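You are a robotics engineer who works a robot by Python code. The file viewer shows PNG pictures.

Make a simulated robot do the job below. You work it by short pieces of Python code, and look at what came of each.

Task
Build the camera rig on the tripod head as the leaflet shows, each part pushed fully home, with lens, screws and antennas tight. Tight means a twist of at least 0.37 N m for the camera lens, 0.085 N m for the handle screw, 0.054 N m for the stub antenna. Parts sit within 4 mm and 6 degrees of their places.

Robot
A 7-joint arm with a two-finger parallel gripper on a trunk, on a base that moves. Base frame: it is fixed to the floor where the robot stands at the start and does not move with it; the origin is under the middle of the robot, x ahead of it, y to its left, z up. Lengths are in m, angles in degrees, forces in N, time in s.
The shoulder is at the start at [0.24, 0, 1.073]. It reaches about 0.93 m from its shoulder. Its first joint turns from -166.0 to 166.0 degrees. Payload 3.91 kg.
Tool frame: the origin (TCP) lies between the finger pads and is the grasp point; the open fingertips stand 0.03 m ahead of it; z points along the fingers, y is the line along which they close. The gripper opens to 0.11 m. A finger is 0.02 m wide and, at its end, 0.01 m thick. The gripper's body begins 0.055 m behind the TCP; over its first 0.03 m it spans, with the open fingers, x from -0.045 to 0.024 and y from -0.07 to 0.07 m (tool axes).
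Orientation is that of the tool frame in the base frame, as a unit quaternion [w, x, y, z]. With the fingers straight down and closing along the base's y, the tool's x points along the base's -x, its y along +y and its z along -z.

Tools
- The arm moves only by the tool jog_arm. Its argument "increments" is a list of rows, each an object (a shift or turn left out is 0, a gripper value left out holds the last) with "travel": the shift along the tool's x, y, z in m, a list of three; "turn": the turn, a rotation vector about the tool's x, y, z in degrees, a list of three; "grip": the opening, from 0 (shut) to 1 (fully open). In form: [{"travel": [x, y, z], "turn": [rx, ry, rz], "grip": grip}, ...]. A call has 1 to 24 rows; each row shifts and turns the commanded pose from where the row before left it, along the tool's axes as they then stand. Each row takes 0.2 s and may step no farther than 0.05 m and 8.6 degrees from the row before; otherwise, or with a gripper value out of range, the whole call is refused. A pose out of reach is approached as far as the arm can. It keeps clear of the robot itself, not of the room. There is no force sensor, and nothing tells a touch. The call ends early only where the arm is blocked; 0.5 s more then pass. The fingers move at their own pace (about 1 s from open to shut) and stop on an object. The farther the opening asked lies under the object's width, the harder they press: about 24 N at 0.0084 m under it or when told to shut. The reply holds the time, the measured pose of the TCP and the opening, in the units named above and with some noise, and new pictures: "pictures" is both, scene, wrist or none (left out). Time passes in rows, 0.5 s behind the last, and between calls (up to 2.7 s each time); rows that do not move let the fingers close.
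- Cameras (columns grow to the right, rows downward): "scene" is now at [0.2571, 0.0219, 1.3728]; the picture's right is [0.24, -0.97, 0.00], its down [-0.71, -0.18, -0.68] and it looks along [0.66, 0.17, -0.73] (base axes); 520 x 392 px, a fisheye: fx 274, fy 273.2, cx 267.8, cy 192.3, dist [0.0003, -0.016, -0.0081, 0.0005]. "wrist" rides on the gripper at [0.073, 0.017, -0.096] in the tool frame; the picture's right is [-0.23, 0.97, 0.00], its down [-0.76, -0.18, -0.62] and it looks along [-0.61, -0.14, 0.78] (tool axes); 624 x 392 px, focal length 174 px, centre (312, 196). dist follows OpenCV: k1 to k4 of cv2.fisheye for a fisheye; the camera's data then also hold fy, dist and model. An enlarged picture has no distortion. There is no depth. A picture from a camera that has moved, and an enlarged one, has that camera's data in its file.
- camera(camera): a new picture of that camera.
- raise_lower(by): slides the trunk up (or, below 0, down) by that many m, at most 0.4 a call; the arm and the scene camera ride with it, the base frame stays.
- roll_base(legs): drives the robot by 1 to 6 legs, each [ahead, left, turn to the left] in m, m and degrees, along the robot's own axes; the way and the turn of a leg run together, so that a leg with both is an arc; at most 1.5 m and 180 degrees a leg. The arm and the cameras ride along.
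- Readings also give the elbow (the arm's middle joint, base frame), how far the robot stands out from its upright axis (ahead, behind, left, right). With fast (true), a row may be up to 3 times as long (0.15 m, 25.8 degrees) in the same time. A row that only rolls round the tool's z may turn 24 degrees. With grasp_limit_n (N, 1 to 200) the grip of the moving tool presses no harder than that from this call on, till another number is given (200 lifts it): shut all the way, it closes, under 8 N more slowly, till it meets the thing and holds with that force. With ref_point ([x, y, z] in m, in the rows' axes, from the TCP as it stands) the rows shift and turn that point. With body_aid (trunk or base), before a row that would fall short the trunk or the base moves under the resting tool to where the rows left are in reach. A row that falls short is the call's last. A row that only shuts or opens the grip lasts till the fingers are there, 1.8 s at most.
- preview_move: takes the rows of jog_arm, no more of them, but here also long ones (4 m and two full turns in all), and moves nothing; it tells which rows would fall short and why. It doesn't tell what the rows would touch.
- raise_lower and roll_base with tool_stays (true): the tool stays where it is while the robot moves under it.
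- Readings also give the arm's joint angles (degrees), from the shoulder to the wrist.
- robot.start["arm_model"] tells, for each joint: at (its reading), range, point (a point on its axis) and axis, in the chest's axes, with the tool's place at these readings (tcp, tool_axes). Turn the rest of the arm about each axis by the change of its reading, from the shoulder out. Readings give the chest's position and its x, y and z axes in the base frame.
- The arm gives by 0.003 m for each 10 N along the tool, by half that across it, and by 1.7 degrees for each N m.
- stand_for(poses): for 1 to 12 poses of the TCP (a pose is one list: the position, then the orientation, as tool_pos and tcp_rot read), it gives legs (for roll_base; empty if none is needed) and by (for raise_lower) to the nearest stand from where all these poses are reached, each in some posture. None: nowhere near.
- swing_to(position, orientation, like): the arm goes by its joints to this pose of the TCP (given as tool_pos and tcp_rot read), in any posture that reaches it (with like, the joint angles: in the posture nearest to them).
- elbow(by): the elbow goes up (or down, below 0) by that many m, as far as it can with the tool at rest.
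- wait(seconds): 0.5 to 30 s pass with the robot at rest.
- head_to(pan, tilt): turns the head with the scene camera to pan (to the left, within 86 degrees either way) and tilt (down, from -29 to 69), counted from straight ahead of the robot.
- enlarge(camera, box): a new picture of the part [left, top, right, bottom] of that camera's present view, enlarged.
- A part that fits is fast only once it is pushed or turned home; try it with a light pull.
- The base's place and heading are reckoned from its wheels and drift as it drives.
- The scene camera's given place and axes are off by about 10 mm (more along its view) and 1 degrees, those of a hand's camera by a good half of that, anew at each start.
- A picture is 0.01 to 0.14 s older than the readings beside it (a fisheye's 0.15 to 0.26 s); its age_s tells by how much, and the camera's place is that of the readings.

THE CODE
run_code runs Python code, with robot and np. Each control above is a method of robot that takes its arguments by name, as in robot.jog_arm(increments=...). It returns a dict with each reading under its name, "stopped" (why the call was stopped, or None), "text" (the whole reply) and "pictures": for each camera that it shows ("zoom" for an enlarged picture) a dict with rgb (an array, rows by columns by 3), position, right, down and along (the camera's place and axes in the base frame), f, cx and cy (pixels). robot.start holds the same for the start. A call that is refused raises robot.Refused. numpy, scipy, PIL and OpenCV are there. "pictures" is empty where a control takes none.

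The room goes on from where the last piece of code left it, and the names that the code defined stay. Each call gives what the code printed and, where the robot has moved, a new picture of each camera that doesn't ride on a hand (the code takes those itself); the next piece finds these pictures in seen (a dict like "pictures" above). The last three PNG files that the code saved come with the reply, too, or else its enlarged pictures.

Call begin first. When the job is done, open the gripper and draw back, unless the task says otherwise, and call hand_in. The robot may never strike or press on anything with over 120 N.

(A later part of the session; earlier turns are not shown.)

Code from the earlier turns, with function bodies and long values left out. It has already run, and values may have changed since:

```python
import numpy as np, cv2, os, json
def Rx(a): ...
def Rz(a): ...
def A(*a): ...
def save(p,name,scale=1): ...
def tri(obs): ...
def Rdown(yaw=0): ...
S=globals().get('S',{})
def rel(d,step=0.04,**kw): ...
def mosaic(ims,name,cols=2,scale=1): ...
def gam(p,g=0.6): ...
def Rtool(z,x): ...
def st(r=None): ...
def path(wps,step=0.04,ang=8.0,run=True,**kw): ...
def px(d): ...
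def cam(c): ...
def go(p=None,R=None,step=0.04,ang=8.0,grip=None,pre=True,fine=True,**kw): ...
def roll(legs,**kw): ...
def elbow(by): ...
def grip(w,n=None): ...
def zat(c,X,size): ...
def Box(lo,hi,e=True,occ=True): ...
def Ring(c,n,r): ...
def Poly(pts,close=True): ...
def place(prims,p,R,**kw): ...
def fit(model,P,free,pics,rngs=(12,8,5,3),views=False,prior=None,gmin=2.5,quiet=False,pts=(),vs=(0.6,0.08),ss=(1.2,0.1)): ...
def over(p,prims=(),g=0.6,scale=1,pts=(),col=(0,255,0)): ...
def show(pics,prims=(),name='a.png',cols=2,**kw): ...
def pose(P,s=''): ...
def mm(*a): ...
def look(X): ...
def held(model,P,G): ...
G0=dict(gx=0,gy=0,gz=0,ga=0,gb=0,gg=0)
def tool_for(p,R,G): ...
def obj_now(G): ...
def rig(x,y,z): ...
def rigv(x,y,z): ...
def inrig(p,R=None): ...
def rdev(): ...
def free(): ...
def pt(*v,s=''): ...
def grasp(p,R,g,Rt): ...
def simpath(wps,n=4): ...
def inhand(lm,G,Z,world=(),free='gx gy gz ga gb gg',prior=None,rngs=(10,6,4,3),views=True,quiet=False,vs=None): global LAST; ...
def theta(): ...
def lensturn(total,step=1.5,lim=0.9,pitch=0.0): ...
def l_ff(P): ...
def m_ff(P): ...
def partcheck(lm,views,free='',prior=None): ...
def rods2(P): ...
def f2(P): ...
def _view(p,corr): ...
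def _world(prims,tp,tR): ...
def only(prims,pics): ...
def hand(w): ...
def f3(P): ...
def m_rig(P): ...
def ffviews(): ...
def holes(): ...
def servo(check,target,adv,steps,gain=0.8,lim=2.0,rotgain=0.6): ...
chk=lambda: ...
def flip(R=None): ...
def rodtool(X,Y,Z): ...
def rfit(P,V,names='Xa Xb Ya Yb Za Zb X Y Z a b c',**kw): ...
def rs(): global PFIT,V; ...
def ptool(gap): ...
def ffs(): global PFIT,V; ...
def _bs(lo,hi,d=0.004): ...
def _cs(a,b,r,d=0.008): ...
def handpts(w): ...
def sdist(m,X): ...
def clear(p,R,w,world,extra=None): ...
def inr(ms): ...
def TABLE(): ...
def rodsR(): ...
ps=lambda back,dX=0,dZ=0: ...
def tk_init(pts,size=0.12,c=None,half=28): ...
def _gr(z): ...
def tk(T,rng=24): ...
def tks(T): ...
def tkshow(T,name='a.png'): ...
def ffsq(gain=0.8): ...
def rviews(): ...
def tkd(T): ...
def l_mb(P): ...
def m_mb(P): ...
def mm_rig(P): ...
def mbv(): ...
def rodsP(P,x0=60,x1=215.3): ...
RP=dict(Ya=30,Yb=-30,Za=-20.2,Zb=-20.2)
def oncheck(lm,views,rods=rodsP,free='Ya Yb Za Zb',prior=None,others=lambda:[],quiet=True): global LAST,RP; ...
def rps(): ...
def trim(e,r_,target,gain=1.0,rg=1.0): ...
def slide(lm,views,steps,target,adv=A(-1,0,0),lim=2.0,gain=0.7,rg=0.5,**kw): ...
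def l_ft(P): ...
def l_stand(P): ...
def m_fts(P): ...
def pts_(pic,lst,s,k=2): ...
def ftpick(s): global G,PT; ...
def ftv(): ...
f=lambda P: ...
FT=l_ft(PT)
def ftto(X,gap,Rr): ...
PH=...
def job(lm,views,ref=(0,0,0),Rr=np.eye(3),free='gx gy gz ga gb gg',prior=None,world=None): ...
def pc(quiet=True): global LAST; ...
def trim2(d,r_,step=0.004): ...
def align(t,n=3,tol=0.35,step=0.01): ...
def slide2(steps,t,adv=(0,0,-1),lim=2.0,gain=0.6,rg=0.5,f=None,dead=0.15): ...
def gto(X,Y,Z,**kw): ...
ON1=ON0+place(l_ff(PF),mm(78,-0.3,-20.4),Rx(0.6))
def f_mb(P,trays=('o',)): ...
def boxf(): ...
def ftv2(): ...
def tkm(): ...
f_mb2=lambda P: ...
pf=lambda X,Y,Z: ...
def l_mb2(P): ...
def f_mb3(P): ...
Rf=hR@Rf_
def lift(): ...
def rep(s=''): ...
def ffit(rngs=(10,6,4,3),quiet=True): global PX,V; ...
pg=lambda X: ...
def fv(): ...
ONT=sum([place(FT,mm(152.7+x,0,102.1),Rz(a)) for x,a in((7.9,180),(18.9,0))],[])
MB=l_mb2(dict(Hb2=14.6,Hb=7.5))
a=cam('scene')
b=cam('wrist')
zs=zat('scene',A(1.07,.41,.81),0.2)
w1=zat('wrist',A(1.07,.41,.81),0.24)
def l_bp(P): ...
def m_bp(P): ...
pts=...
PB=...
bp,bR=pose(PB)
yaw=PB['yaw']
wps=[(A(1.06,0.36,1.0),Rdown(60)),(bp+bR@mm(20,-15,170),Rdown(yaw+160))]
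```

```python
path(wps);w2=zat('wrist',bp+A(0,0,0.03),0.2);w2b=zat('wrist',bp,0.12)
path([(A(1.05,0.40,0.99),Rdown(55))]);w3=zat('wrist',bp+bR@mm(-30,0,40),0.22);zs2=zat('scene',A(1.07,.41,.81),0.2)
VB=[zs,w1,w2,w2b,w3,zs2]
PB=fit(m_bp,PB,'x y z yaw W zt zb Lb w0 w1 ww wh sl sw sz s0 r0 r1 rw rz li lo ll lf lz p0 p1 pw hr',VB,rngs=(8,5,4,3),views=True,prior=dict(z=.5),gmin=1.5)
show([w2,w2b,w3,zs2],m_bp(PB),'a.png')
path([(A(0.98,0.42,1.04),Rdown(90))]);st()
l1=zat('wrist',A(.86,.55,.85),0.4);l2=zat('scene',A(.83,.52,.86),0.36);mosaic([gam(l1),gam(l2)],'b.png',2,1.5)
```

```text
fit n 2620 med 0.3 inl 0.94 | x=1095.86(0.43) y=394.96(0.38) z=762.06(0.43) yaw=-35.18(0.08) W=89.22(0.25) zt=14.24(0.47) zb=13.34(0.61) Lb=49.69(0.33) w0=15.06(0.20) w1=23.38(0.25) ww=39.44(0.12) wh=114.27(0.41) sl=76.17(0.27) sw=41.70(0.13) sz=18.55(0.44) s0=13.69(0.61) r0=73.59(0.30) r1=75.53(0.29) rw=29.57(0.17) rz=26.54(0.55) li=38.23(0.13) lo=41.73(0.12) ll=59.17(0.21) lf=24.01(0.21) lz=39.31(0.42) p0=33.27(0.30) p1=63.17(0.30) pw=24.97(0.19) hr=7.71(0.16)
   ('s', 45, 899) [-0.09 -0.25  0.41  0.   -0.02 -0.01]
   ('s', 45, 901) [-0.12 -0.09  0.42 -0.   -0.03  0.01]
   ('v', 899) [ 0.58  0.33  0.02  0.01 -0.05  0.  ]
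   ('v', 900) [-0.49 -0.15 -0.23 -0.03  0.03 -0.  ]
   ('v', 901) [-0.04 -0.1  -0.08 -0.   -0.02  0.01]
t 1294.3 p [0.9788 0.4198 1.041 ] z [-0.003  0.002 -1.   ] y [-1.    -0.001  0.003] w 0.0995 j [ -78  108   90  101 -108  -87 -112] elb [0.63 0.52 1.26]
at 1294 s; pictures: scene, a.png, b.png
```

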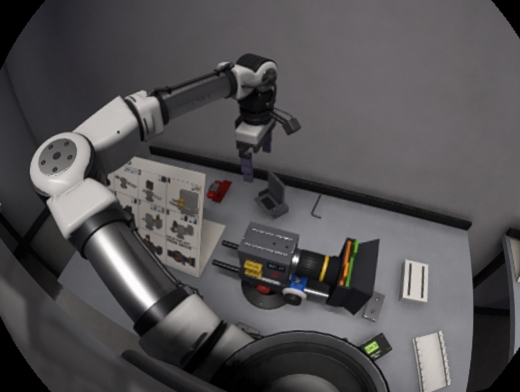

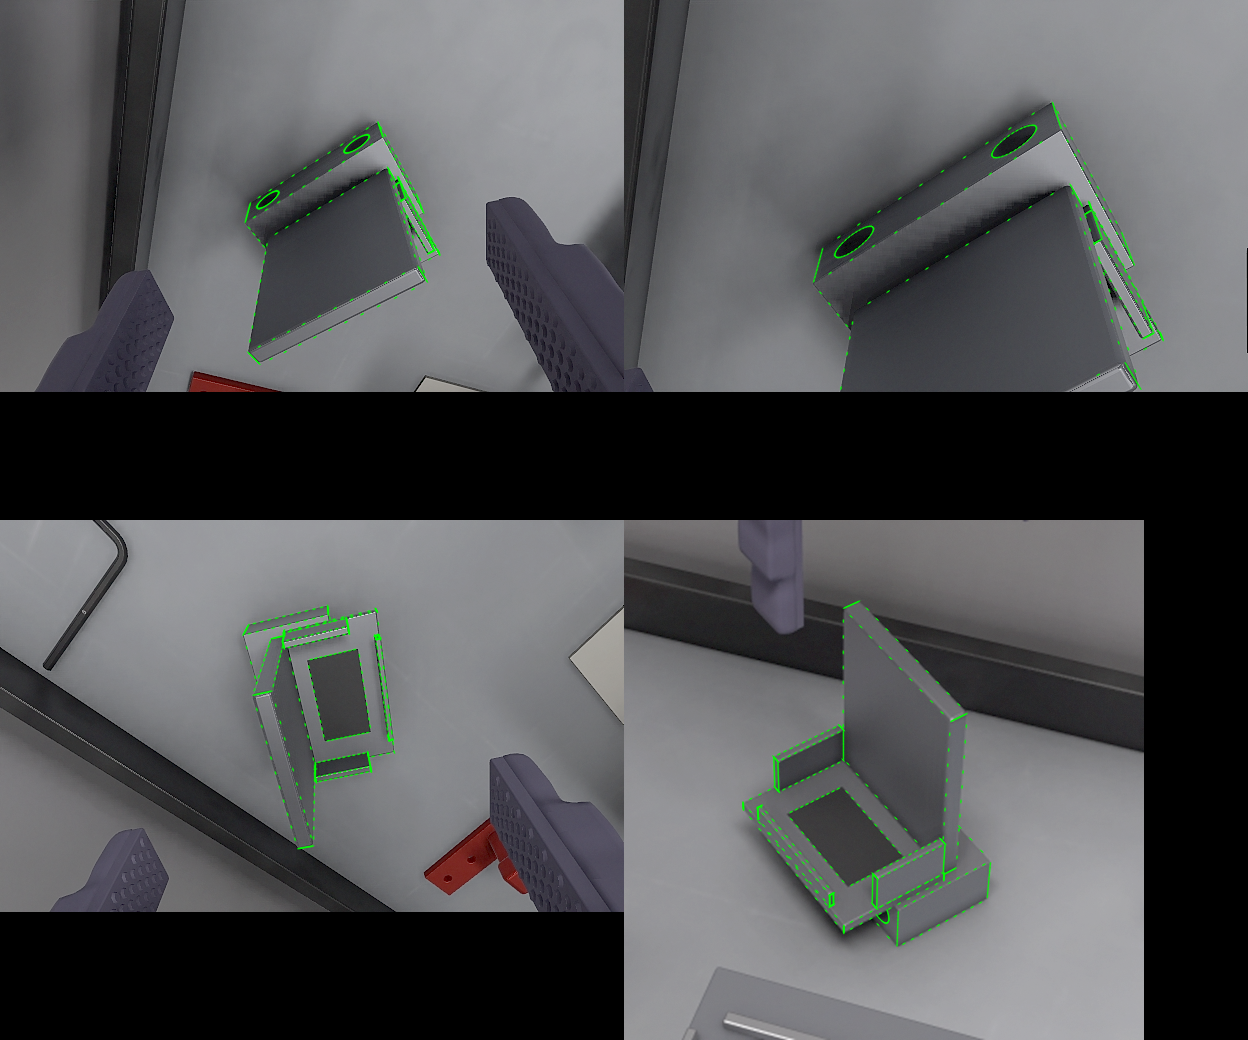

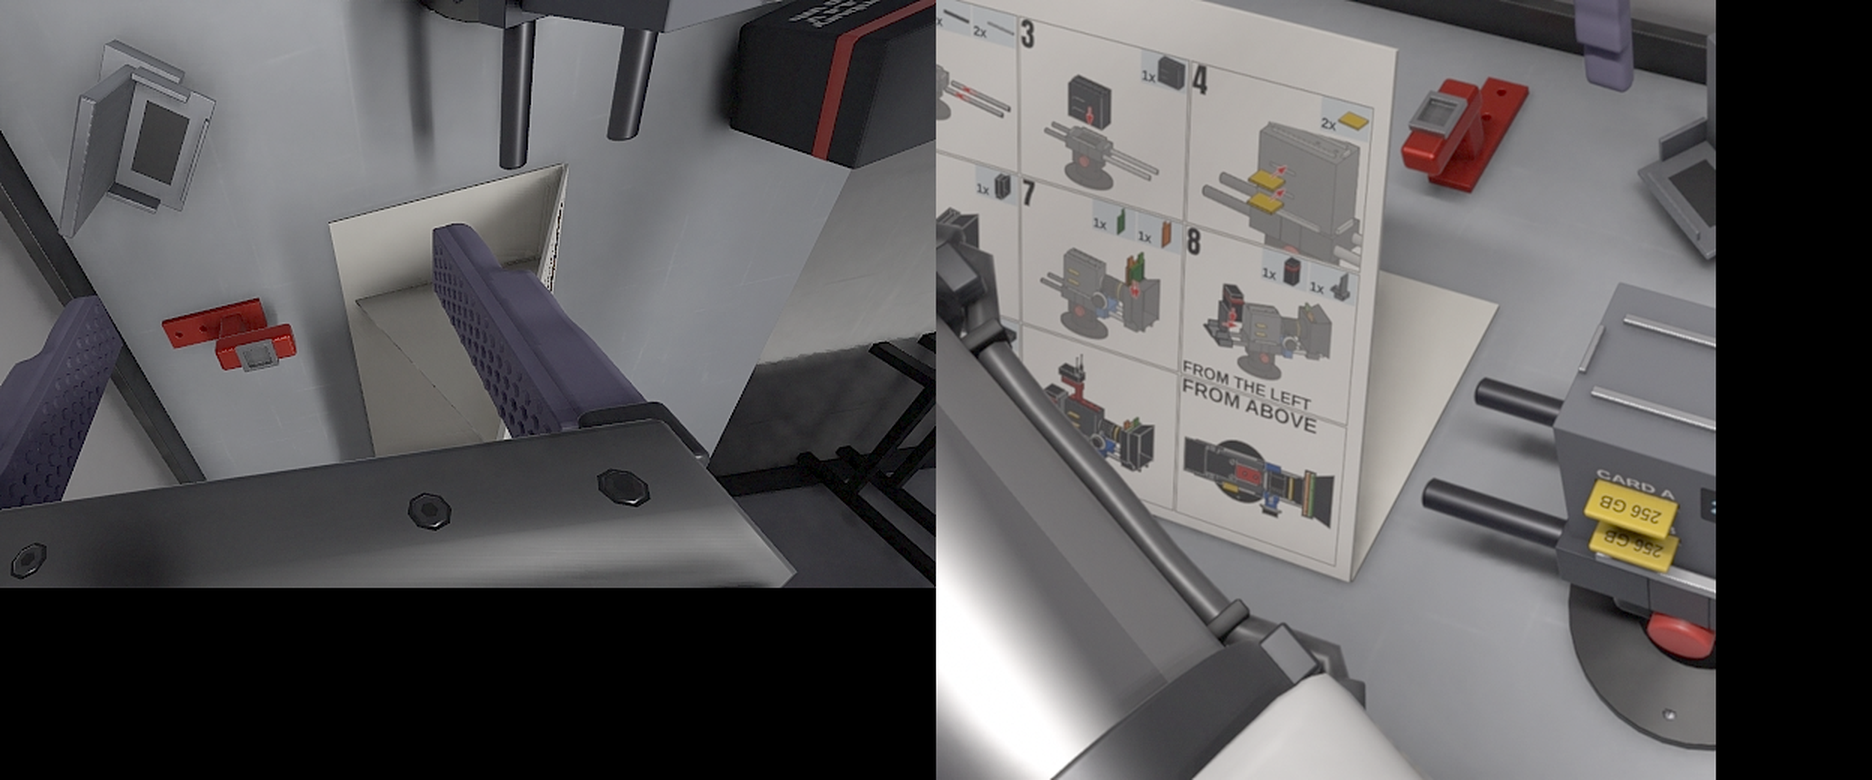

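```python
V=[zat('scene',rig(0,0,40),0.3),zat('scene',rig(150,0,40),0.3)]
path([(A(0.93,0.55,1.11),Rdown(90))]);l3=zat('wrist',A(.86,.62,.9),0.4);V.append(zat('wrist',rig(-90,0,0),0.2))
path([(A(0.92,0.50,1.11),Rdown(-87))]);V.append(zat('wrist',rig(-30,0,40),0.3));V+=[zat('scene',rig(0,0,40),0.3)];l4=zat('wrist',A(.84,.55,.9),0.4)
PH=fit(m_rig,PH,'x y z yaw',V,rngs=(25,15,8,4,3),prior=dict(z=.7,yaw=.4),views=True,gmin=1.5);hp,hR=pose(PH)
for n,o in[('rear corner',[(l1,219.3,148),(l2,375.3,202)]),('front corner',[(l1,378,108.7),(l2,277.3,387.3)])]:
    X,e=tri(o);print(n,X,e,inrig(X))
mosaic([gam(l3),gam(l4)],'b.png',2,1.5);show(V[2:],m_rig(PH),'a.png')
```

```text
fit n 5505 med 0.35 inl 0.9 | x=815.25(0.49) y=327.40(0.47) z=869.39(0.44) yaw=-86.76(0.06)
   ('s', 45, 902) [0.55 0.25 1.35 0.05 0.03 0.01]
   ('s', 45, 905) [ 0.11  0.27  1.22  0.06 -0.   -0.01]
   ('v', 902) [0. 0. 0. 0. 0. 0.]
   ('v', 903) [-0.17 -0.41  0.06 -0.03  0.02  0.01]
   ('v', 905) [ 0.    0.28 -0.96  0.03 -0.02 -0.02]
rear corner [0.9453 0.5199 0.7522] [0.59, 0.59] [-184.81  140.69 -117.18]
front corner [0.7544 0.5099 0.7529] [0.35, 0.35] [-185.68  -50.4  -116.44]
at 1301 s; pictures: scene, b.png, a.png
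```

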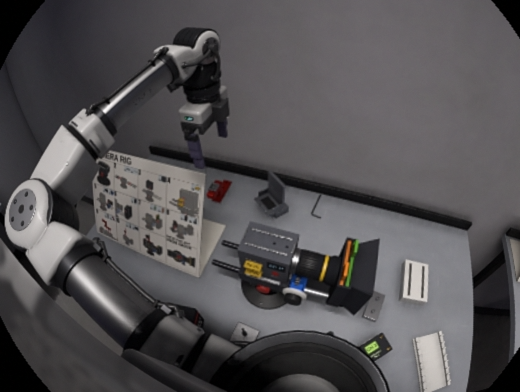

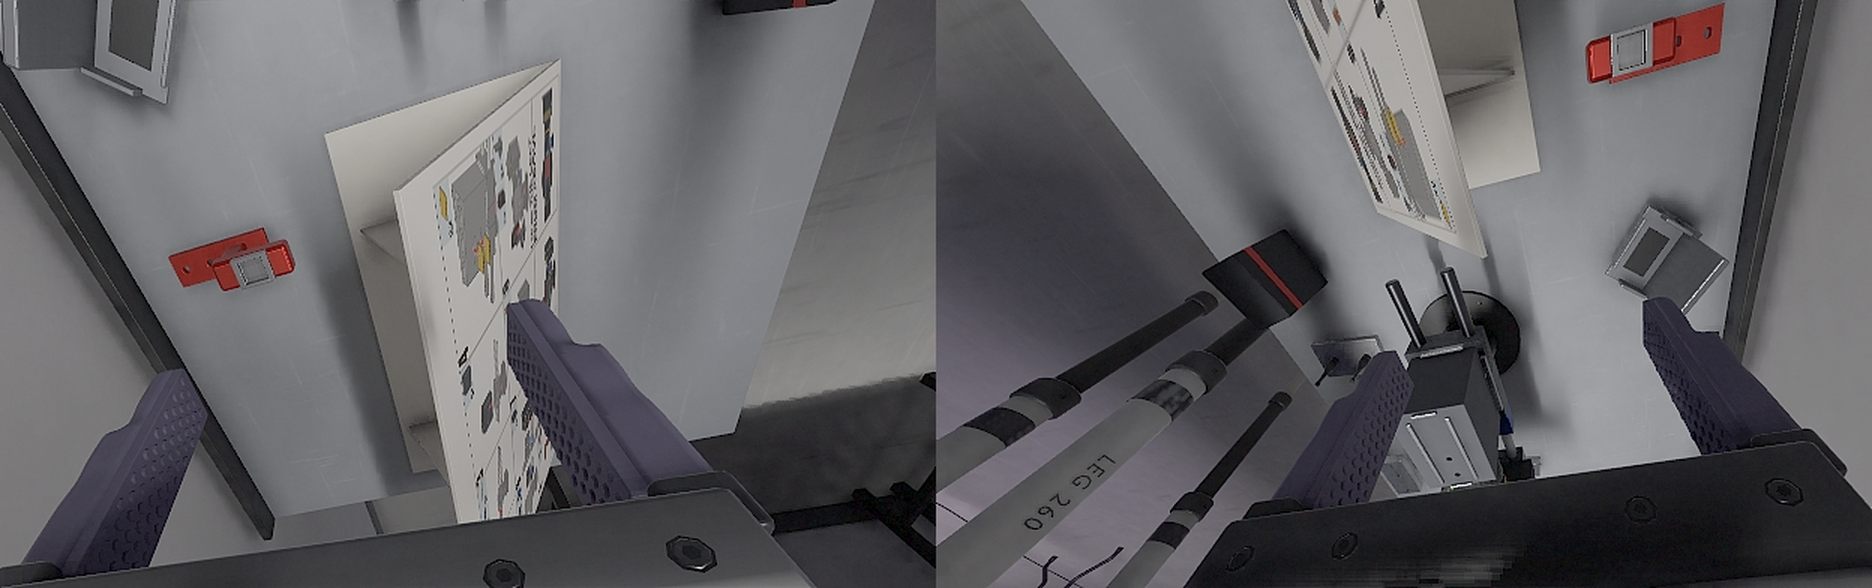

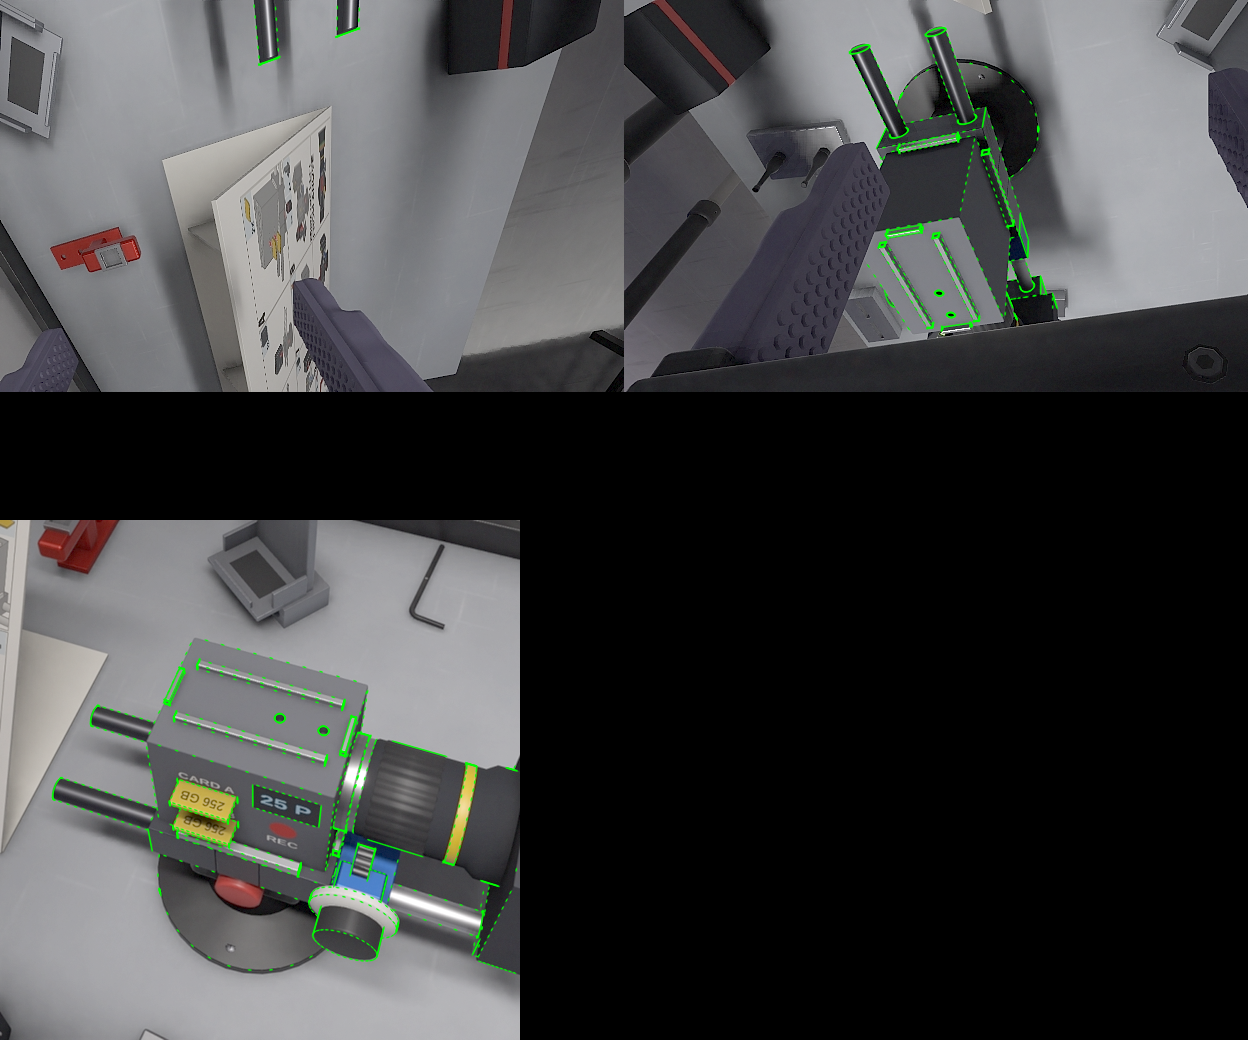

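```python
X,e=tri([(l3,264,126.7),(l2,308,31.3),(l4,365.3,171.3)]);print(X,e,inrig(X))
def m_leaf(P):
    sh=place([Box(mm(-P['Lw'],0,0),mm(0,P['t'],P['Lh']))],mm(0,0,P['z0']),Rx(-P['tilt']))
    return place(sh+[Box(mm(-P['Lw'],0,0),mm(0,P['D'],3))],*pose(P))
c=rig(-185.5,-53,0);PLF=dict(x=c[0]*1000,y=c[1]*1000,z=749.5,yaw=PH['yaw'],Lw=420,t=3,Lh=305,z0=3,tilt=30,D=194)
pts=[(p,lambda P:pose(P)[0]+pose(P)[1]@(mm(0,0,P['z0'])+Rx(-P['tilt'])@mm(0,1.5,P['Lh'])),u,v) for p,u,v in[(l3,264,126.7),(l2,308,31.3),(l4,365.3,171.3)]]+[(p,pt(0,'D',3),u,v) for p,u,v in [(l1,219.3,148),(l2,375.3,202)]]+[(p,pt(0,0,3),u,v) for p,u,v in [(l1,378,108.7),(l2,277.3,387.3)]]
PLF=fit(m_leaf,PLF,'x y yaw Lh tilt D',[],pts=pts)
PLF=fit(m_leaf,PLF,'x y yaw Lh tilt D t',[l1,l2,l3,l4],rngs=(4,3),prior=dict(t=.5))
lp,lR=pose(PLF);Rsh=lR@Rx(-PLF['tilt']);top=lp+lR@mm(0,0,3)+Rsh@mm(-40,1.5,PLF['Lh'])
Rl=Rtool(-Rsh[:,2],-Rsh[:,0]);pl=lambda d:top-Rl[:,2]*(30-d)/1000
wps=[(pl(-50),Rl),(pl(-8),Rl)];print(path(wps,run=False));grip(0.03);path(wps);st()
Z=[zat('wrist',top,0.15),zat('scene',top,0.2)];show(Z,m_leaf(PLF),'a.png')
```

```text
[0.9041 0.5182 1.0136] [0.49, 0.22, 0.66] [-185.42   99.5   144.22]
fit n 14 med 0.25 inl 1.0 | x=754.45(0.90) y=510.01(0.96) yaw=-86.94(0.39) Lh=301.09(1.14) tilt=29.58(0.22) D=191.02(1.46)
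  pts [ 0.5  0.2  0.1  0.3  0.9  0.5  0.2  0.8  0.2  0.1 -0.2 -0.4 -0.3 -0.1]
fit n 346 med 0.58 inl 0.85 | x=753.33(0.51) y=511.41(0.33) yaw=-87.32(0.16) Lh=301.52(0.67) tilt=29.72(0.17) D=191.28(0.78) t=2.76(0.44)
every row is in reach
t 1306.0 p [0.9189 0.5596 1.0445] z [-0.495 -0.025 -0.869] y [ 0.868  0.045 -0.495] w 0.0298 j [ -72  111  106   73 -114 -111   91] elb [0.66 0.51 1.26]
at 1306 s; pictures: scene, a.png
```

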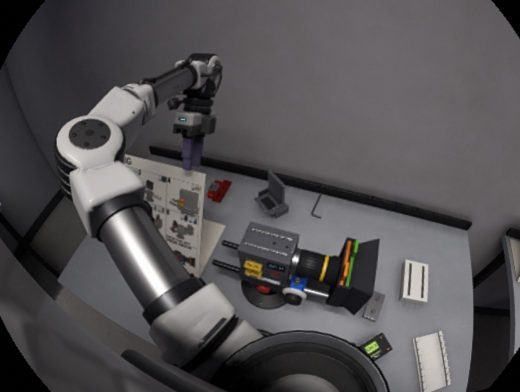

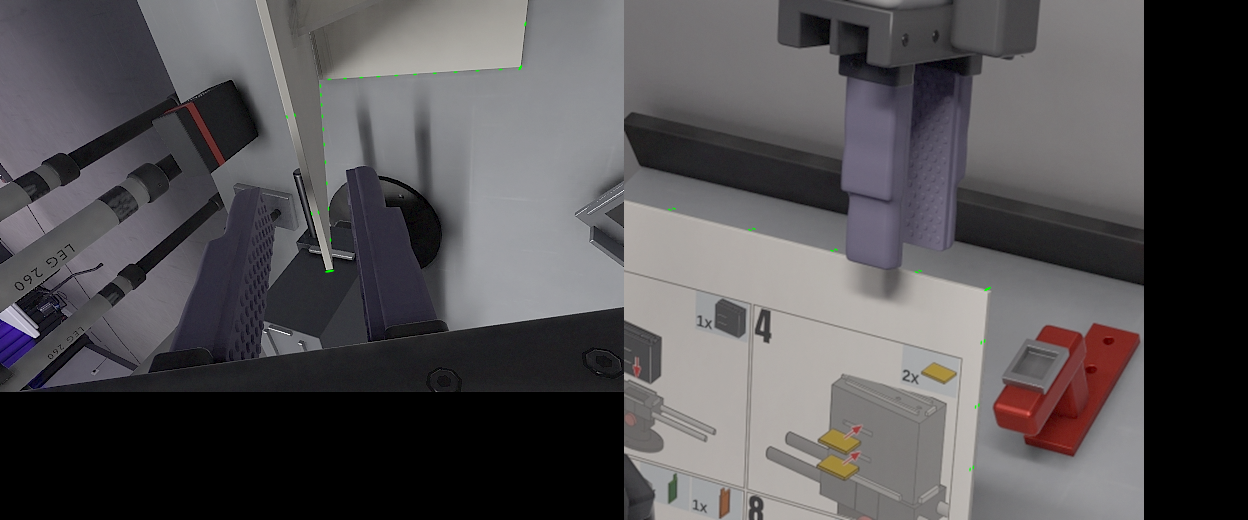

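```python
go(pl(22),Rl,step=0.01);st()
T=tk_init(dict(lf=top+lR@mm(25,-50,-90),lf2=lp+lR@mm(-20,20,40),cam=rig(-50,0,104),hd=A(1.05,.61,.8)),size=0.4,half=14)
print(grip(0.012),tks(T));print(grip(0.0,6),tks(T));S['contact']=True
for i in range(4):
    rel(rigv(-0.8,0,0));dv,dr=rdev();print(S['w'],tks(T),dv.round(1),dr.round(2))
    if dv[0]>2.2: break
tkshow(T)
```

```text
t 1307.8 p [0.9062 0.5588 1.0207] z [-0.494 -0.025 -0.869] y [ 0.868  0.042 -0.494] w 0.0298 j [ -74  110  107   77 -114 -108   90] elb [0.65 0.52 1.26] 
0.0117 lf(0.04,-0.01) lf2(0.04,-0.01) cam(0.03,0.04) hd(0.03,-0.01)
0.0029 lf(-0.00,0.03) lf2(0.02,0.03) cam(0.01,0.04) hd(-0.00,-0.01)
0.0029 lf(-0.07,0.03) lf2(-0.03,0.02) cam(-0.01,0.05) hd(-0.03,-0.02) [-0.2 -0.7  0.9] [-0.1   0.08  0.01]
0.0029 lf(-0.57,-0.58) lf2(-0.40,-0.57) cam(0.02,0.04) hd(0.04,-0.03) [-0.6  0.9  0.3] [-0.08 -0.03  0.09]
0.0029 lf(-0.51,-0.59) lf2(-0.32,-0.60) cam(0.04,0.04) hd(0.05,0.06) [0.2 0.9 0.3] [-0.08 -0.02  0.09]
0.0029 lf(-0.87,-0.63) lf2(-0.63,-0.64) cam(-0.20,-0.40) hd(-0.22,0.06) [1.  0.9 0.3] [-0.07 -0.04  0.06]
at 1314 s; pictures: scene, a.png
```

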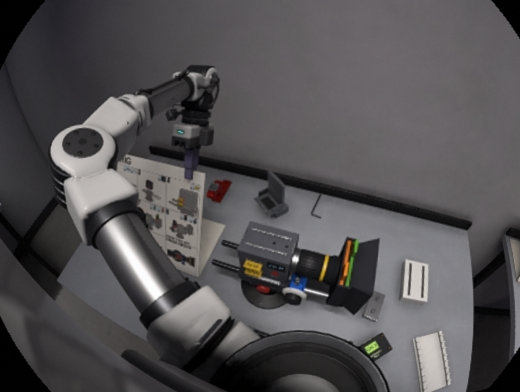

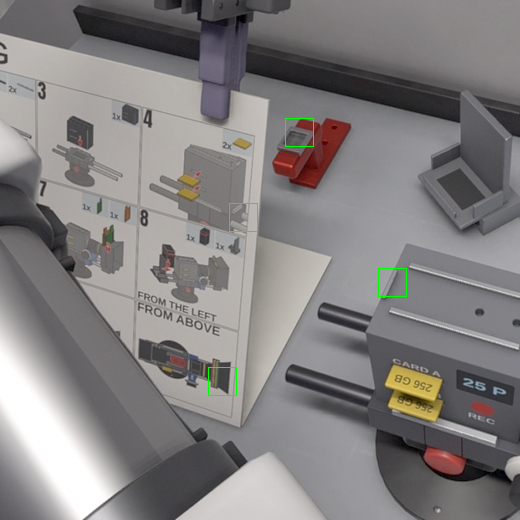

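```python
print(grip(0.0,20));p_leaf0=(S['p'].copy(),S['R'].copy());PLF0=dict(PLF)
for s in [1.5,2,3,4,5,5,6,6,5]:
    rel(rigv(-s,0,0),step=0.002);dv,dr=rdev();print(s,S['w'],' '.join('%s(%.1f,%.1f)'%(k,*v) for k,v in tk(T,rng=70).items()),dv.round(1),dr.round(2))
    if np.abs(dv).max()>3.5: break
tkshow(T)
```

```text
0.0028
1.5 0.0028 lf(-3.0,-1.5) lf2(-2.5,-1.5) cam(-0.1,0.0) hd(-0.0,-0.1) [ 0.9  0.4 -0.1] [-0.18 -0.04  0.16]
2 0.0028 lf(-4.7,-2.0) lf2(-4.1,-2.2) cam(-0.1,-0.2) hd(-0.1,0.1) [-0.   1.1  0.7] [-0.13 -0.    0.  ]
3 0.0028 lf(-7.7,-2.8) lf2(-6.9,-3.0) cam(0.0,0.0) hd(0.1,-0.0) [1.  1.3 0.2] [-0.21 -0.02  0.14]
4 0.0028 lf(-10.4,-3.7) lf2(-9.4,-4.0) cam(-0.1,-0.1) hd(-0.1,0.0) [2.6 0.5 0.3] [-0.15 -0.02  0.21]
5 0.0028 lf(-15.8,-4.8) lf2(-14.3,-5.2) cam(-0.1,-0.2) hd(-0.0,0.0) [ 1.7  0.1 -1.1] [-0.21 -0.13  0.18]
5 0.0028 lf(-21.1,-6.8) lf2(-19.1,-7.3) cam(-0.1,-0.0) hd(-0.0,0.0) [0.5 0.6 0.3] [-0.17 -0.03  0.23]
6 0.0028 lf(-27.1,-8.2) lf2(-24.7,-8.9) cam(-0.0,-0.0) hd(0.1,0.1) [0.9 0.6 0.2] [-0.26 -0.07  0.2 ]
6 0.0028 lf(-32.3,-9.2) lf2(-29.4,-10.2) cam(-0.1,0.3) hd(0.1,0.6) [1.  1.3 0.8] [-0.29 -0.06  0.14]
5 0.0028 lf(-36.6,-10.7) lf2(-33.4,-11.8) cam(-0.1,0.3) hd(0.0,0.6) [1.7 0.6 0.5] [-0.24 -0.09  0.05]
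at 1323 s; pictures: scene, a.png
```

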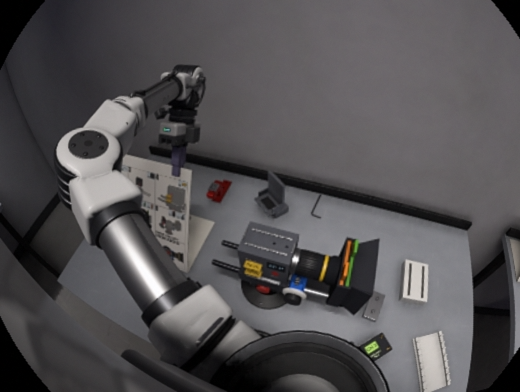

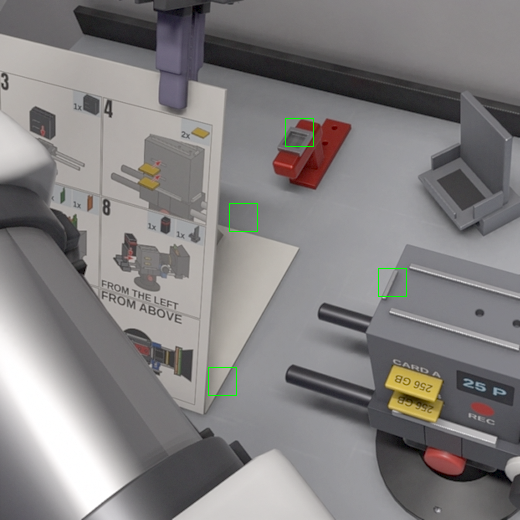

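```python
print(grip(0.03));free();p_leaf1=(S['p'].copy(),S['R'].copy());rel(-S['R'][:,2]*0.06,step=0.02)
c=lp+lR@mm(-39,0,0);PLF.update(x=c[0]*1000,y=c[1]*1000)
Z=[zat('wrist',rig(-225,50,0),0.4),zat('scene',rig(-220,30,20),0.36)]
PLF=fit(m_leaf,PLF,'x y yaw',Z,rngs=(12,6,4,3));print(inrig(*pose(PLF)));show(Z,m_leaf(PLF),'a.png')
BP=l_bp(PB);Rt=Rtool([0,0,-1],[0,1,0]);gB=mm(-19.2,0,114.3-19+30)
gp,gR,G=grasp(*pose(PB),gB,Rt);pT,RT=tool_for(rig(-140,0,-20.2),hR,G)
wps=[(A(1.02,0.47,1.10),Rdown(-100)),(gp+A(0,0,0.06),gR),(gp,gR),(gp+A(0,0,0.18),gR),(pT+A(0,0,0.1),RT),(pT,RT)]
print(path(wps,run=False));simpath(wps,n=1)
```

```text
0.0296
fit n 118 med 0.2 inl 0.92 | x=751.71(0.47) y=549.21(0.66) yaw=-86.84(0.27)
(array([-225.05,  -50.89, -119.89]), array([ 0.  ,  0.  , -0.08]))
every row is in reach
[ -73.  105.   83.   83. -104.  -99.   87.] 0.0 [0.67 0.51 1.24]
[-62.  92.  91.  82. -92. -89. 105.] 0.0 [0.73 0.49 1.16]
[-62.  87.  94.  81. -88. -85. 106.] 0.0 [0.73 0.49 1.12]
[-61. 101.  84.  78. -99. -98. 107.] 0.0 [0.73 0.48 1.22]
[-107.   98.   74.  119. -106. -100.  162.] 0.0 [0.46 0.54 1.21]
[-108.   94.   87.  123.  -95.  -91.  162.] 0.0 [0.45 0.54 1.17]
at 1325 s; pictures: scene, a.png
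```

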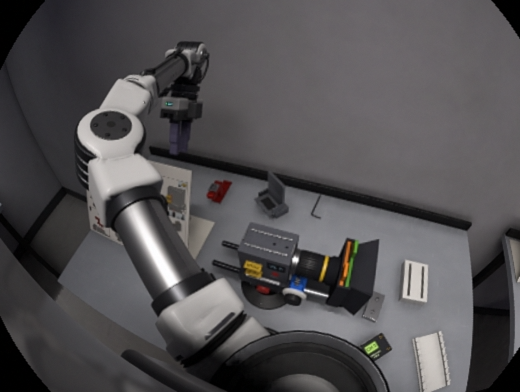

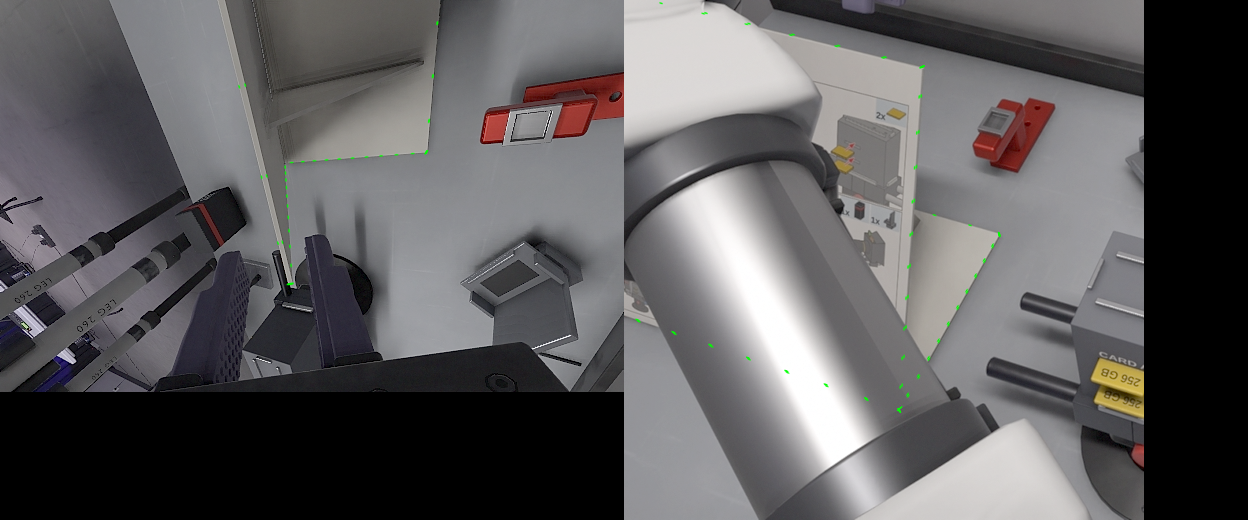

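```python
path(wps[:2]);go(gp+A(0,0,0.03),gR,step=0.02);st()
if S['r']['elbow'][2]<1.16: elbow(0.08)
bp,bR=pose(PB);Z=[zat('wrist',bp+bR@mm(-30,0,50),0.2),zat('scene',bp+bR@mm(-30,0,50),0.2)]
P2=fit(m_bp,PB,'x y yaw',Z,rngs=(8,5,3),views=True,gmin=1.5)
gp,gR,G=grasp(*pose(P2),gB,Rt);grip(0.02);go(gp,gR,step=0.01);st()
print(grip(0.0,4),grip(0.0,22))
rel([0,0,0.03],step=0.008)
def bpv():
    c,R=obj_now(G);return [zat('wrist',c+R@mm(-30,0,30),0.18),zat('scene',c+R@mm(-30,0,50),0.2)]
G,tp,tR=inhand(BP,G,bpv(),prior=dict(ga=.8,gg=.8,gb=1.5));show(*LAST,'a.png')
```

```text
t 1329.5 p [1.0805 0.4059 0.9166] z [-0.001 -0.003 -1.   ] y [ 0.818 -0.575  0.001] w 0.0296 j [-61  95 100  81 -97 -81 106] elb [0.73 0.49 1.17] 
fit n 920 med 0.36 inl 0.88 | x=1095.33(0.62) y=395.66(0.61) yaw=-35.21(0.14)
   ('s', 45, 925) [-0.19  0.18  0.23  0.02 -0.01  0.02]
   ('v', 925) [ 0.05 -0.04 -0.41 -0.04 -0.03 -0.  ]
t 1332.3 p [1.0795 0.4065 0.8869] z [ 0.003 -0.002 -1.   ] y [ 0.816 -0.578  0.004] w 0.0195 j [-61  93 102  82 -95 -78 106] elb [0.73 0.49 1.16] 
0.009 0.009
fit n 797 med 0.36 inl 0.89 | gx=-0.61(0.28) gy=-0.18(0.20) gz=-1.67(0.62) ga=0.11(0.13) gb=0.22(0.17) gg=0.08(0.13)
   ('s', 45, 928) [-0.28 -0.63  1.62  0.05 -0.03  0.  ]
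   ('v', 928) [ 0.05  0.1  -0.26 -0.05  0.   -0.01]
part (array([-51.97, 283.93, -76.97]), array([ 0.33, -0.15, 51.21]))
at 1336 s; pictures: scene, a.png
```

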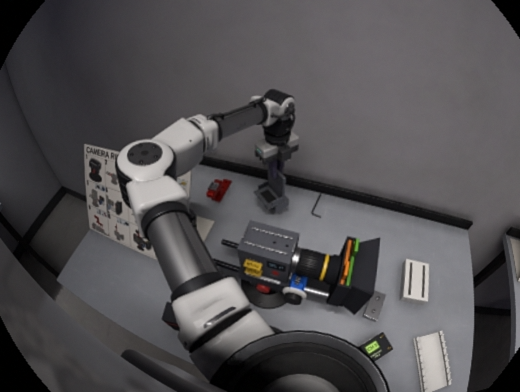

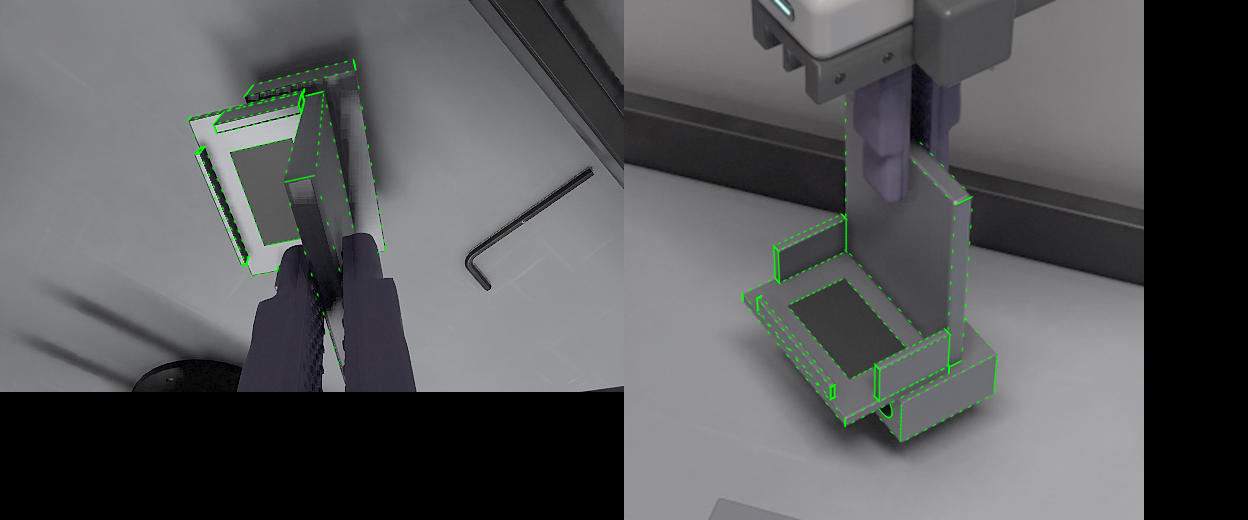

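```python
def bpv():
    c,R=obj_now(G);return [zat('wrist',c+R@mm(5,0,0),0.13),zat('wrist',rig(-90,0,20),0.26),zat('scene',c+R@mm(0,0,0),0.1),zat('scene',rig(-100,0,30),0.26)]
job(BP,bpv)
w_=lambda X,Y,Z,R=None:tool_for(rig(X,Y,Z),hR if R is None else R,G)
path([(S['p']+A(0,0,0.11),None),w_(-100,230,33),w_(-125,150,33),w_(-125,0,33)],step=0.025);st()
look(rig(-100,0,0));V=bpv()
PH=fit(lambda P:m_rig(P)+held(BP,P,G),dict(PH,**G0),'x y z yaw',V,rngs=(12,8,4,3),prior=dict(z=.7,yaw=.3),views=True,gmin=1.5);hp,hR=pose(PH)
print(pc(False));G=S['vis'][2];gto(-141,0,20,step=0.01);gto(-141,0,-20.2,step=0.01);print(pc());st();show(*LAST,'a.png')
```

```text
t 1341.3 p [0.8065 0.4716 1.023 ] z [-0.004 -0.004 -1.   ] y [ 0.06  -0.998  0.004] w 0.009 j [-108  102   82  124 -105  -90  160] elb [0.45 0.54 1.22] 
fit n 3734 med 0.42 inl 0.86 | x=815.49(0.57) y=327.14(0.56) z=868.53(0.44) yaw=-86.84(0.08)
   ('s', 46, 929) [-0.07 -0.16  1.41  0.   -0.05 -0.05]
   ('v', 929) [ 0.02  0.04  0.28 -0.    0.03  0.04]
fit n 3734 med 0.42 inl 0.86 | gx=-0.07(0.16) gy=0.21(0.13) gz=-0.16(0.25) ga=0.09(0.08) gb=0.08(0.10) gg=-0.06(0.08)
   ('s', 46, 929) [ 0.02 -0.18  1.34  0.01 -0.04 -0.05]
   ('v', 929) [-0.08  0.09  0.31 -0.01  0.01  0.07]
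(array([-125.44,   -1.69,   31.35]), array([ 0.06, -0.02,  0.29]))
(array([-141.68,    0.88,  -19.07]), array([-0.06, -0.03, -0.1 ]))
t 1346.9 p [0.8076 0.4873 0.9723] z [-0.005 -0.004 -1.   ] y [ 0.055 -0.998  0.004] w 0.009 j [-108   99   88  122  -99  -87  163] elb [0.45 0.54 1.2 ]
at 1347 s; pictures: scene, a.png
```

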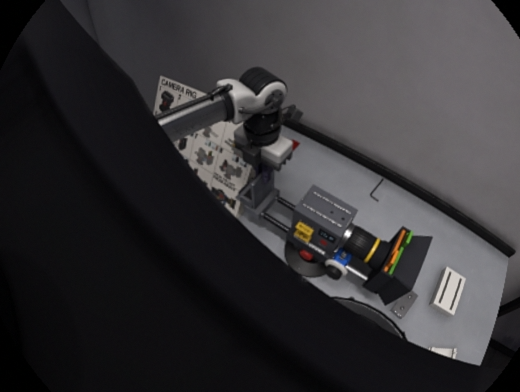

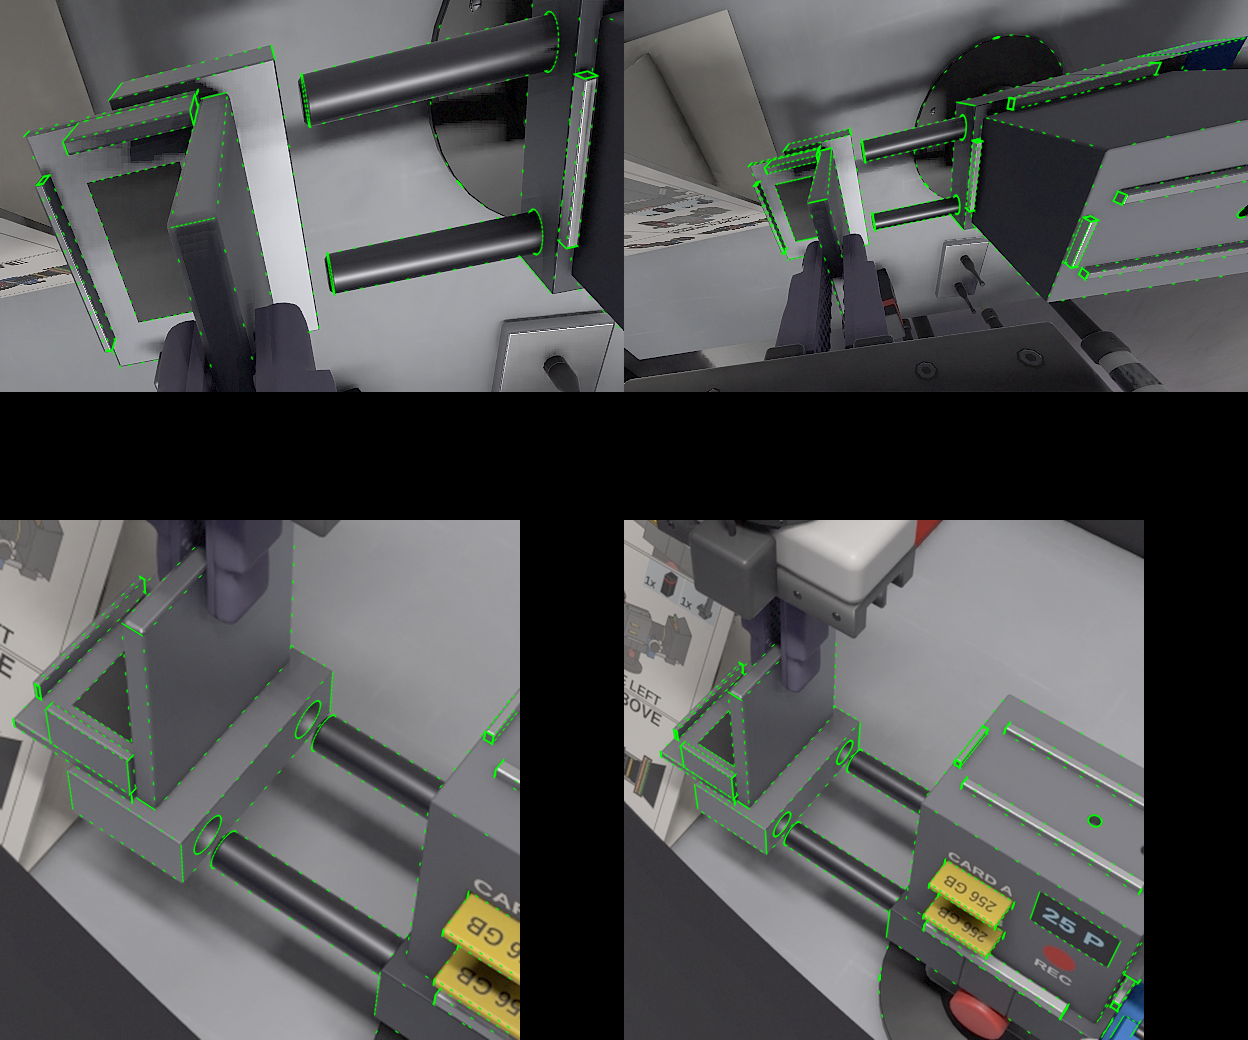

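```python
RPF=dict(RP);RP=dict(Ya=30,Yb=-30,Za=-20.2,Zb=-20.2)
rodsB=lambda P:rodsP(P,-60,-135)
frods=lambda:rodsR()[:0]+rodsP(dict(Ya=30,Yb=-30,Za=-20.4,Zb=-20.4))
for i in range(3):
    e,r_=oncheck(BP,bpv,rods=rodsB,others=frods);print(e,r_,rps())
    if i<2: trim(e,r_,[-138.5,(RP['Ya']+RP['Yb'])/2,(RP['Za']+RP['Zb'])/2],0.85,0.8)
S['contact']=True
tg=lambda e:[0,(RP['Ya']+RP['Yb'])/2,(RP['Za']+RP['Zb'])/2]
ok=slide(BP,bpv,[1,1,1,1,1,1.5,1.5],tg,adv=A(1,0,0),rods=rodsB,others=frods)
save(over(LAST[0][2],LAST[1],scale=2),'b.png')
```

```text
[-141.66    0.85  -19.08] [-0.05 -0.09 -0.09] Ya=29.84 Yb=-30.02 Za=-19.69 Zb=-19.82
[-138.94   -0.38  -19.84] [-0.06 -0.09 -0.11] Ya=29.93 Yb=-30.07 Za=-19.92 Zb=-19.83
[-139.23    0.38  -20.04] [-0.05 -0.11 -0.07] Ya=29.88 Yb=-29.97 Za=-19.54 Zb=-19.68
  at [-137.16   -0.64  -19.94] rot [-0.08 -0.11 -0.1 ] lag -1.1 Ya=29.87 Yb=-29.96 Za=-19.35 Zb=-19.60 dev [-0.1 -0.2 -0.2] [-0.1  0.  -0.1]
  at [-136.37    0.09  -18.64] rot [-0.07 -0.1  -0.07] lag -0.9 Ya=29.84 Yb=-29.97 Za=-19.37 Zb=-19.54 dev [ 0.5 -0.1  0.8] [-0.1  0.1 -0. ]
  at [-135.57    0.82  -19.44] rot [-0.07 -0.12 -0.12] lag -0.7 Ya=29.93 Yb=-29.89 Za=-19.33 Zb=-19.55 dev [-0.3  1.1  0.6] [-0.1  0.  -0.1]
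  at [-134.18    0.64  -19.36] rot [-0.07 -0.14 -0.09] lag -1.1 Ya=29.95 Yb=-29.85 Za=-19.25 Zb=-19.36 dev [0.8 1.7 0.7] [-0.1 -0.1 -0.1]
  at [-133.66    0.67  -19.34] rot [-0.09 -0.1   0.36] lag -0.6 Ya=30.00 Yb=-29.81 Za=-19.52 Zb=-19.53 dev [-0.1  2.   0.6] [-0.1  0.1  0.4]
  at [-132.57    0.3   -19.66] rot [0.08 0.11 0.07] lag -0.2 Ya=29.93 Yb=-30.00 Za=-19.74 Zb=-19.61 dev [-0.1  0.9  0.7] [0.1 0.2 0.4]
  at [-130.88   -0.17  -19.69] rot [0.12 0.1  0.09] lag -0.4 Ya=29.88 Yb=-29.96 Za=-19.62 Zb=-19.64 dev [-0.1  0.1  0.4] [0.1 0.2 0.3]
at 1354 s; pictures: scene, b.png
```

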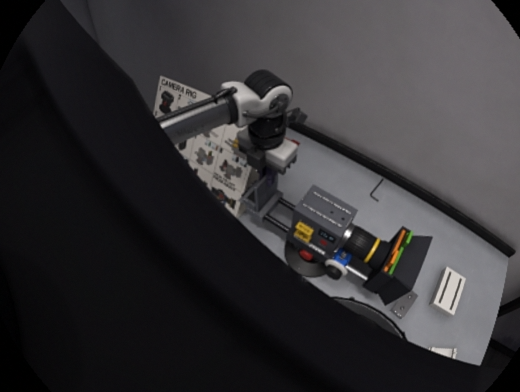

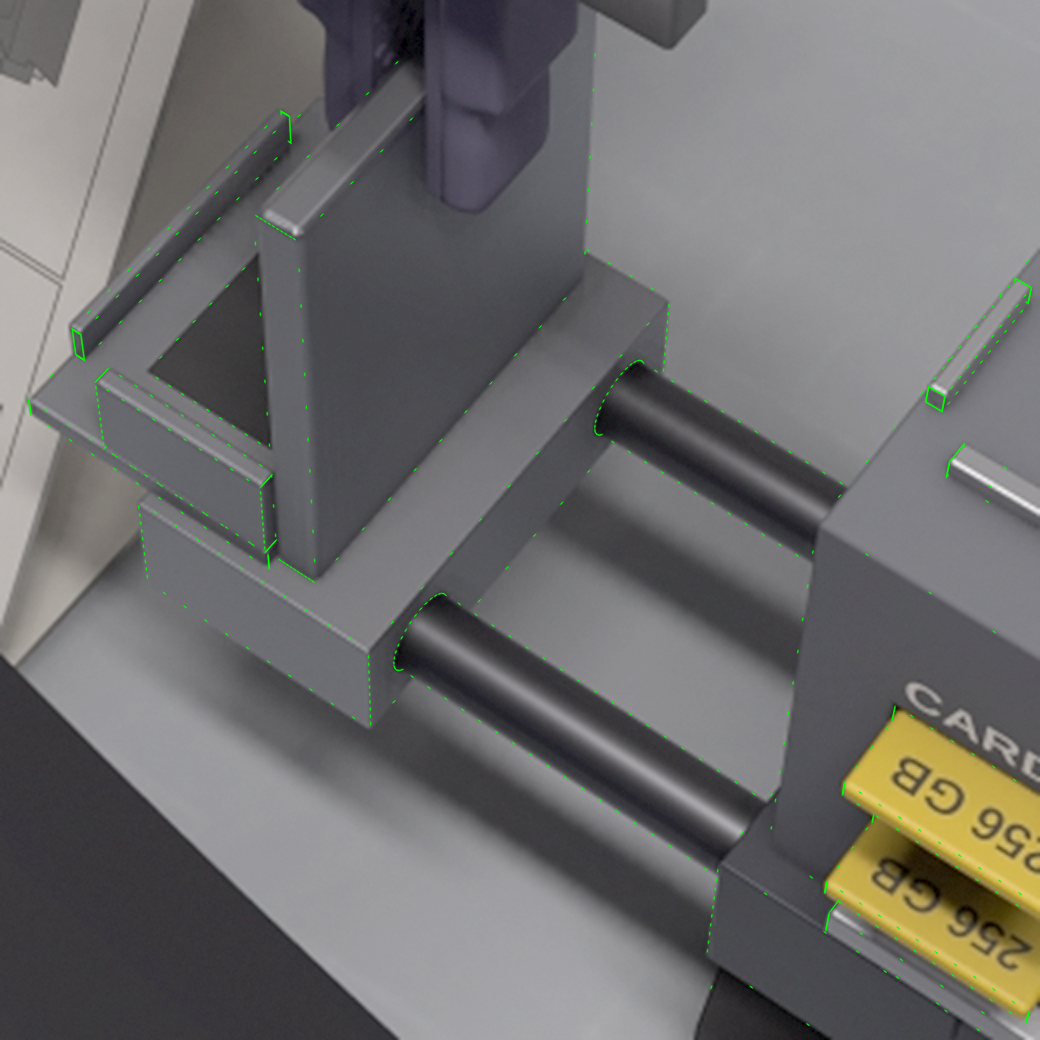

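```python
ok=slide(BP,bpv,[2,3,4,4,5,5,5,5,5,5,5,5,5,4,3],lambda e:[0,0,-19.9+0.25*(-60-e[0])/75],adv=A(1,0,0),gain=0.3,rg=0.4,lim=2.5,rods=rodsB,others=frods,prior=dict(Za=.3,Zb=.3,Ya=.3,Yb=.3))
show(*LAST,'a.png')
```

```text
at [-129.67    0.63  -19.04] rot [0.02 0.21 0.07] lag 0.8 Ya=29.90 Yb=-29.97 Za=-19.60 Zb=-19.57 dev [-0.7  2.8  0.1] [0.1 0.4 0.2]
  at [-126.47    0.61  -18.92] rot [0.08 0.16 0.1 ] lag 0.6 Ya=29.90 Yb=-30.01 Za=-19.59 Zb=-19.50 dev [-0.7  3.   1.5] [0.1 0.4 0.3]
  at [-122.36    0.39  -19.77] rot [0.1  0.09 0.03] lag 0.5 Ya=29.91 Yb=-29.99 Za=-19.60 Zb=-19.52 dev [1.  1.4 0.4] [0.2 0.3 0.3]
  at [-119.14   -0.04  -19.88] rot [0.09 0.12 0.14] lag 1.3 Ya=29.85 Yb=-30.05 Za=-19.58 Zb=-19.48 dev [-0.8  1.3  1.5] [0.1 0.4 0.4]
  at [-113.1    -0.33  -19.55] rot [0.2  0.1  0.08] lag 0.2 Ya=29.79 Yb=-30.10 Za=-19.58 Zb=-19.46 dev [-1.   1.2  1.1] [0.3 0.4 0.3]
  at [-108.62   -0.13  -19.11] rot [0.07 0.09 0.09] lag 0.7 Ya=29.77 Yb=-30.12 Za=-19.57 Zb=-19.45 dev [-0.8  1.6  0.5] [0.2 0.4 0.3]
  at [-103.06    0.35  -19.23] rot [0.04 0.08 0.16] lag 0.2 Ya=29.75 Yb=-30.16 Za=-19.57 Zb=-19.39 dev [1.  1.5 0.7] [0.2 0.3 0.3]
  at [-97.75  -0.3  -19.42] rot [0.11 0.08 0.05] lag -0.1 Ya=29.72 Yb=-30.17 Za=-19.56 Zb=-19.38 dev [-0.3  1.1  1.3] [0.3 0.5 0.3]
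  at [-92.56   0.25 -19.98] rot [0.13 0.14 0.07] lag -0.3 Ya=29.71 Yb=-30.19 Za=-19.56 Zb=-19.37 dev [0.7 1.4 0.6] [0.3 0.5 0.3]
  at [-88.34  -0.3  -19.73] rot [0.25 0.26 0.09] lag 0.5 Ya=29.68 Yb=-30.25 Za=-19.55 Zb=-19.35 dev [0.7 0.8 1. ] [0.5 0.5 0.3]
  at [-82.34  -0.3  -19.25] rot [-0.1  -0.04  0.07] lag -0.5 Ya=29.66 Yb=-30.28 Za=-19.55 Zb=-19.34 dev [0.5 1.6 0.9] [0.2 0.4 0.3]
  at [-78.19   0.61 -19.69] rot [-0.26  0.07  0.05] lag 0.3 Ya=29.65 Yb=-30.23 Za=-19.54 Zb=-19.32 dev [0.4 2.4 1.3] [0.  0.5 0.4]
  at [-73.28   0.41 -19.77] rot [-0.04  0.06  0.07] lag 0.4 Ya=29.65 Yb=-30.16 Za=-19.54 Zb=-19.30 dev [-0.2  2.7  1.4] [0.1 0.4 0.4]
  at [-68.59   0.07 -19.53] rot [-0.15 -0.02  0.01] lag -0.3 Ya=29.65 Yb=-30.04 Za=-19.54 Zb=-19.26 dev [0.6 2.1 1.5] [0.  0.4 0.3]
  at [-65.75  -0.2  -19.31] rot [-0.14 -0.07  0.05] lag -0.1 Ya=29.65 Yb=-29.92 Za=-19.54 Zb=-19.23 dev [1.1 1.5 1.4] [0.  0.3 0.4]
at 1366 s; pictures: scene, a.png
```

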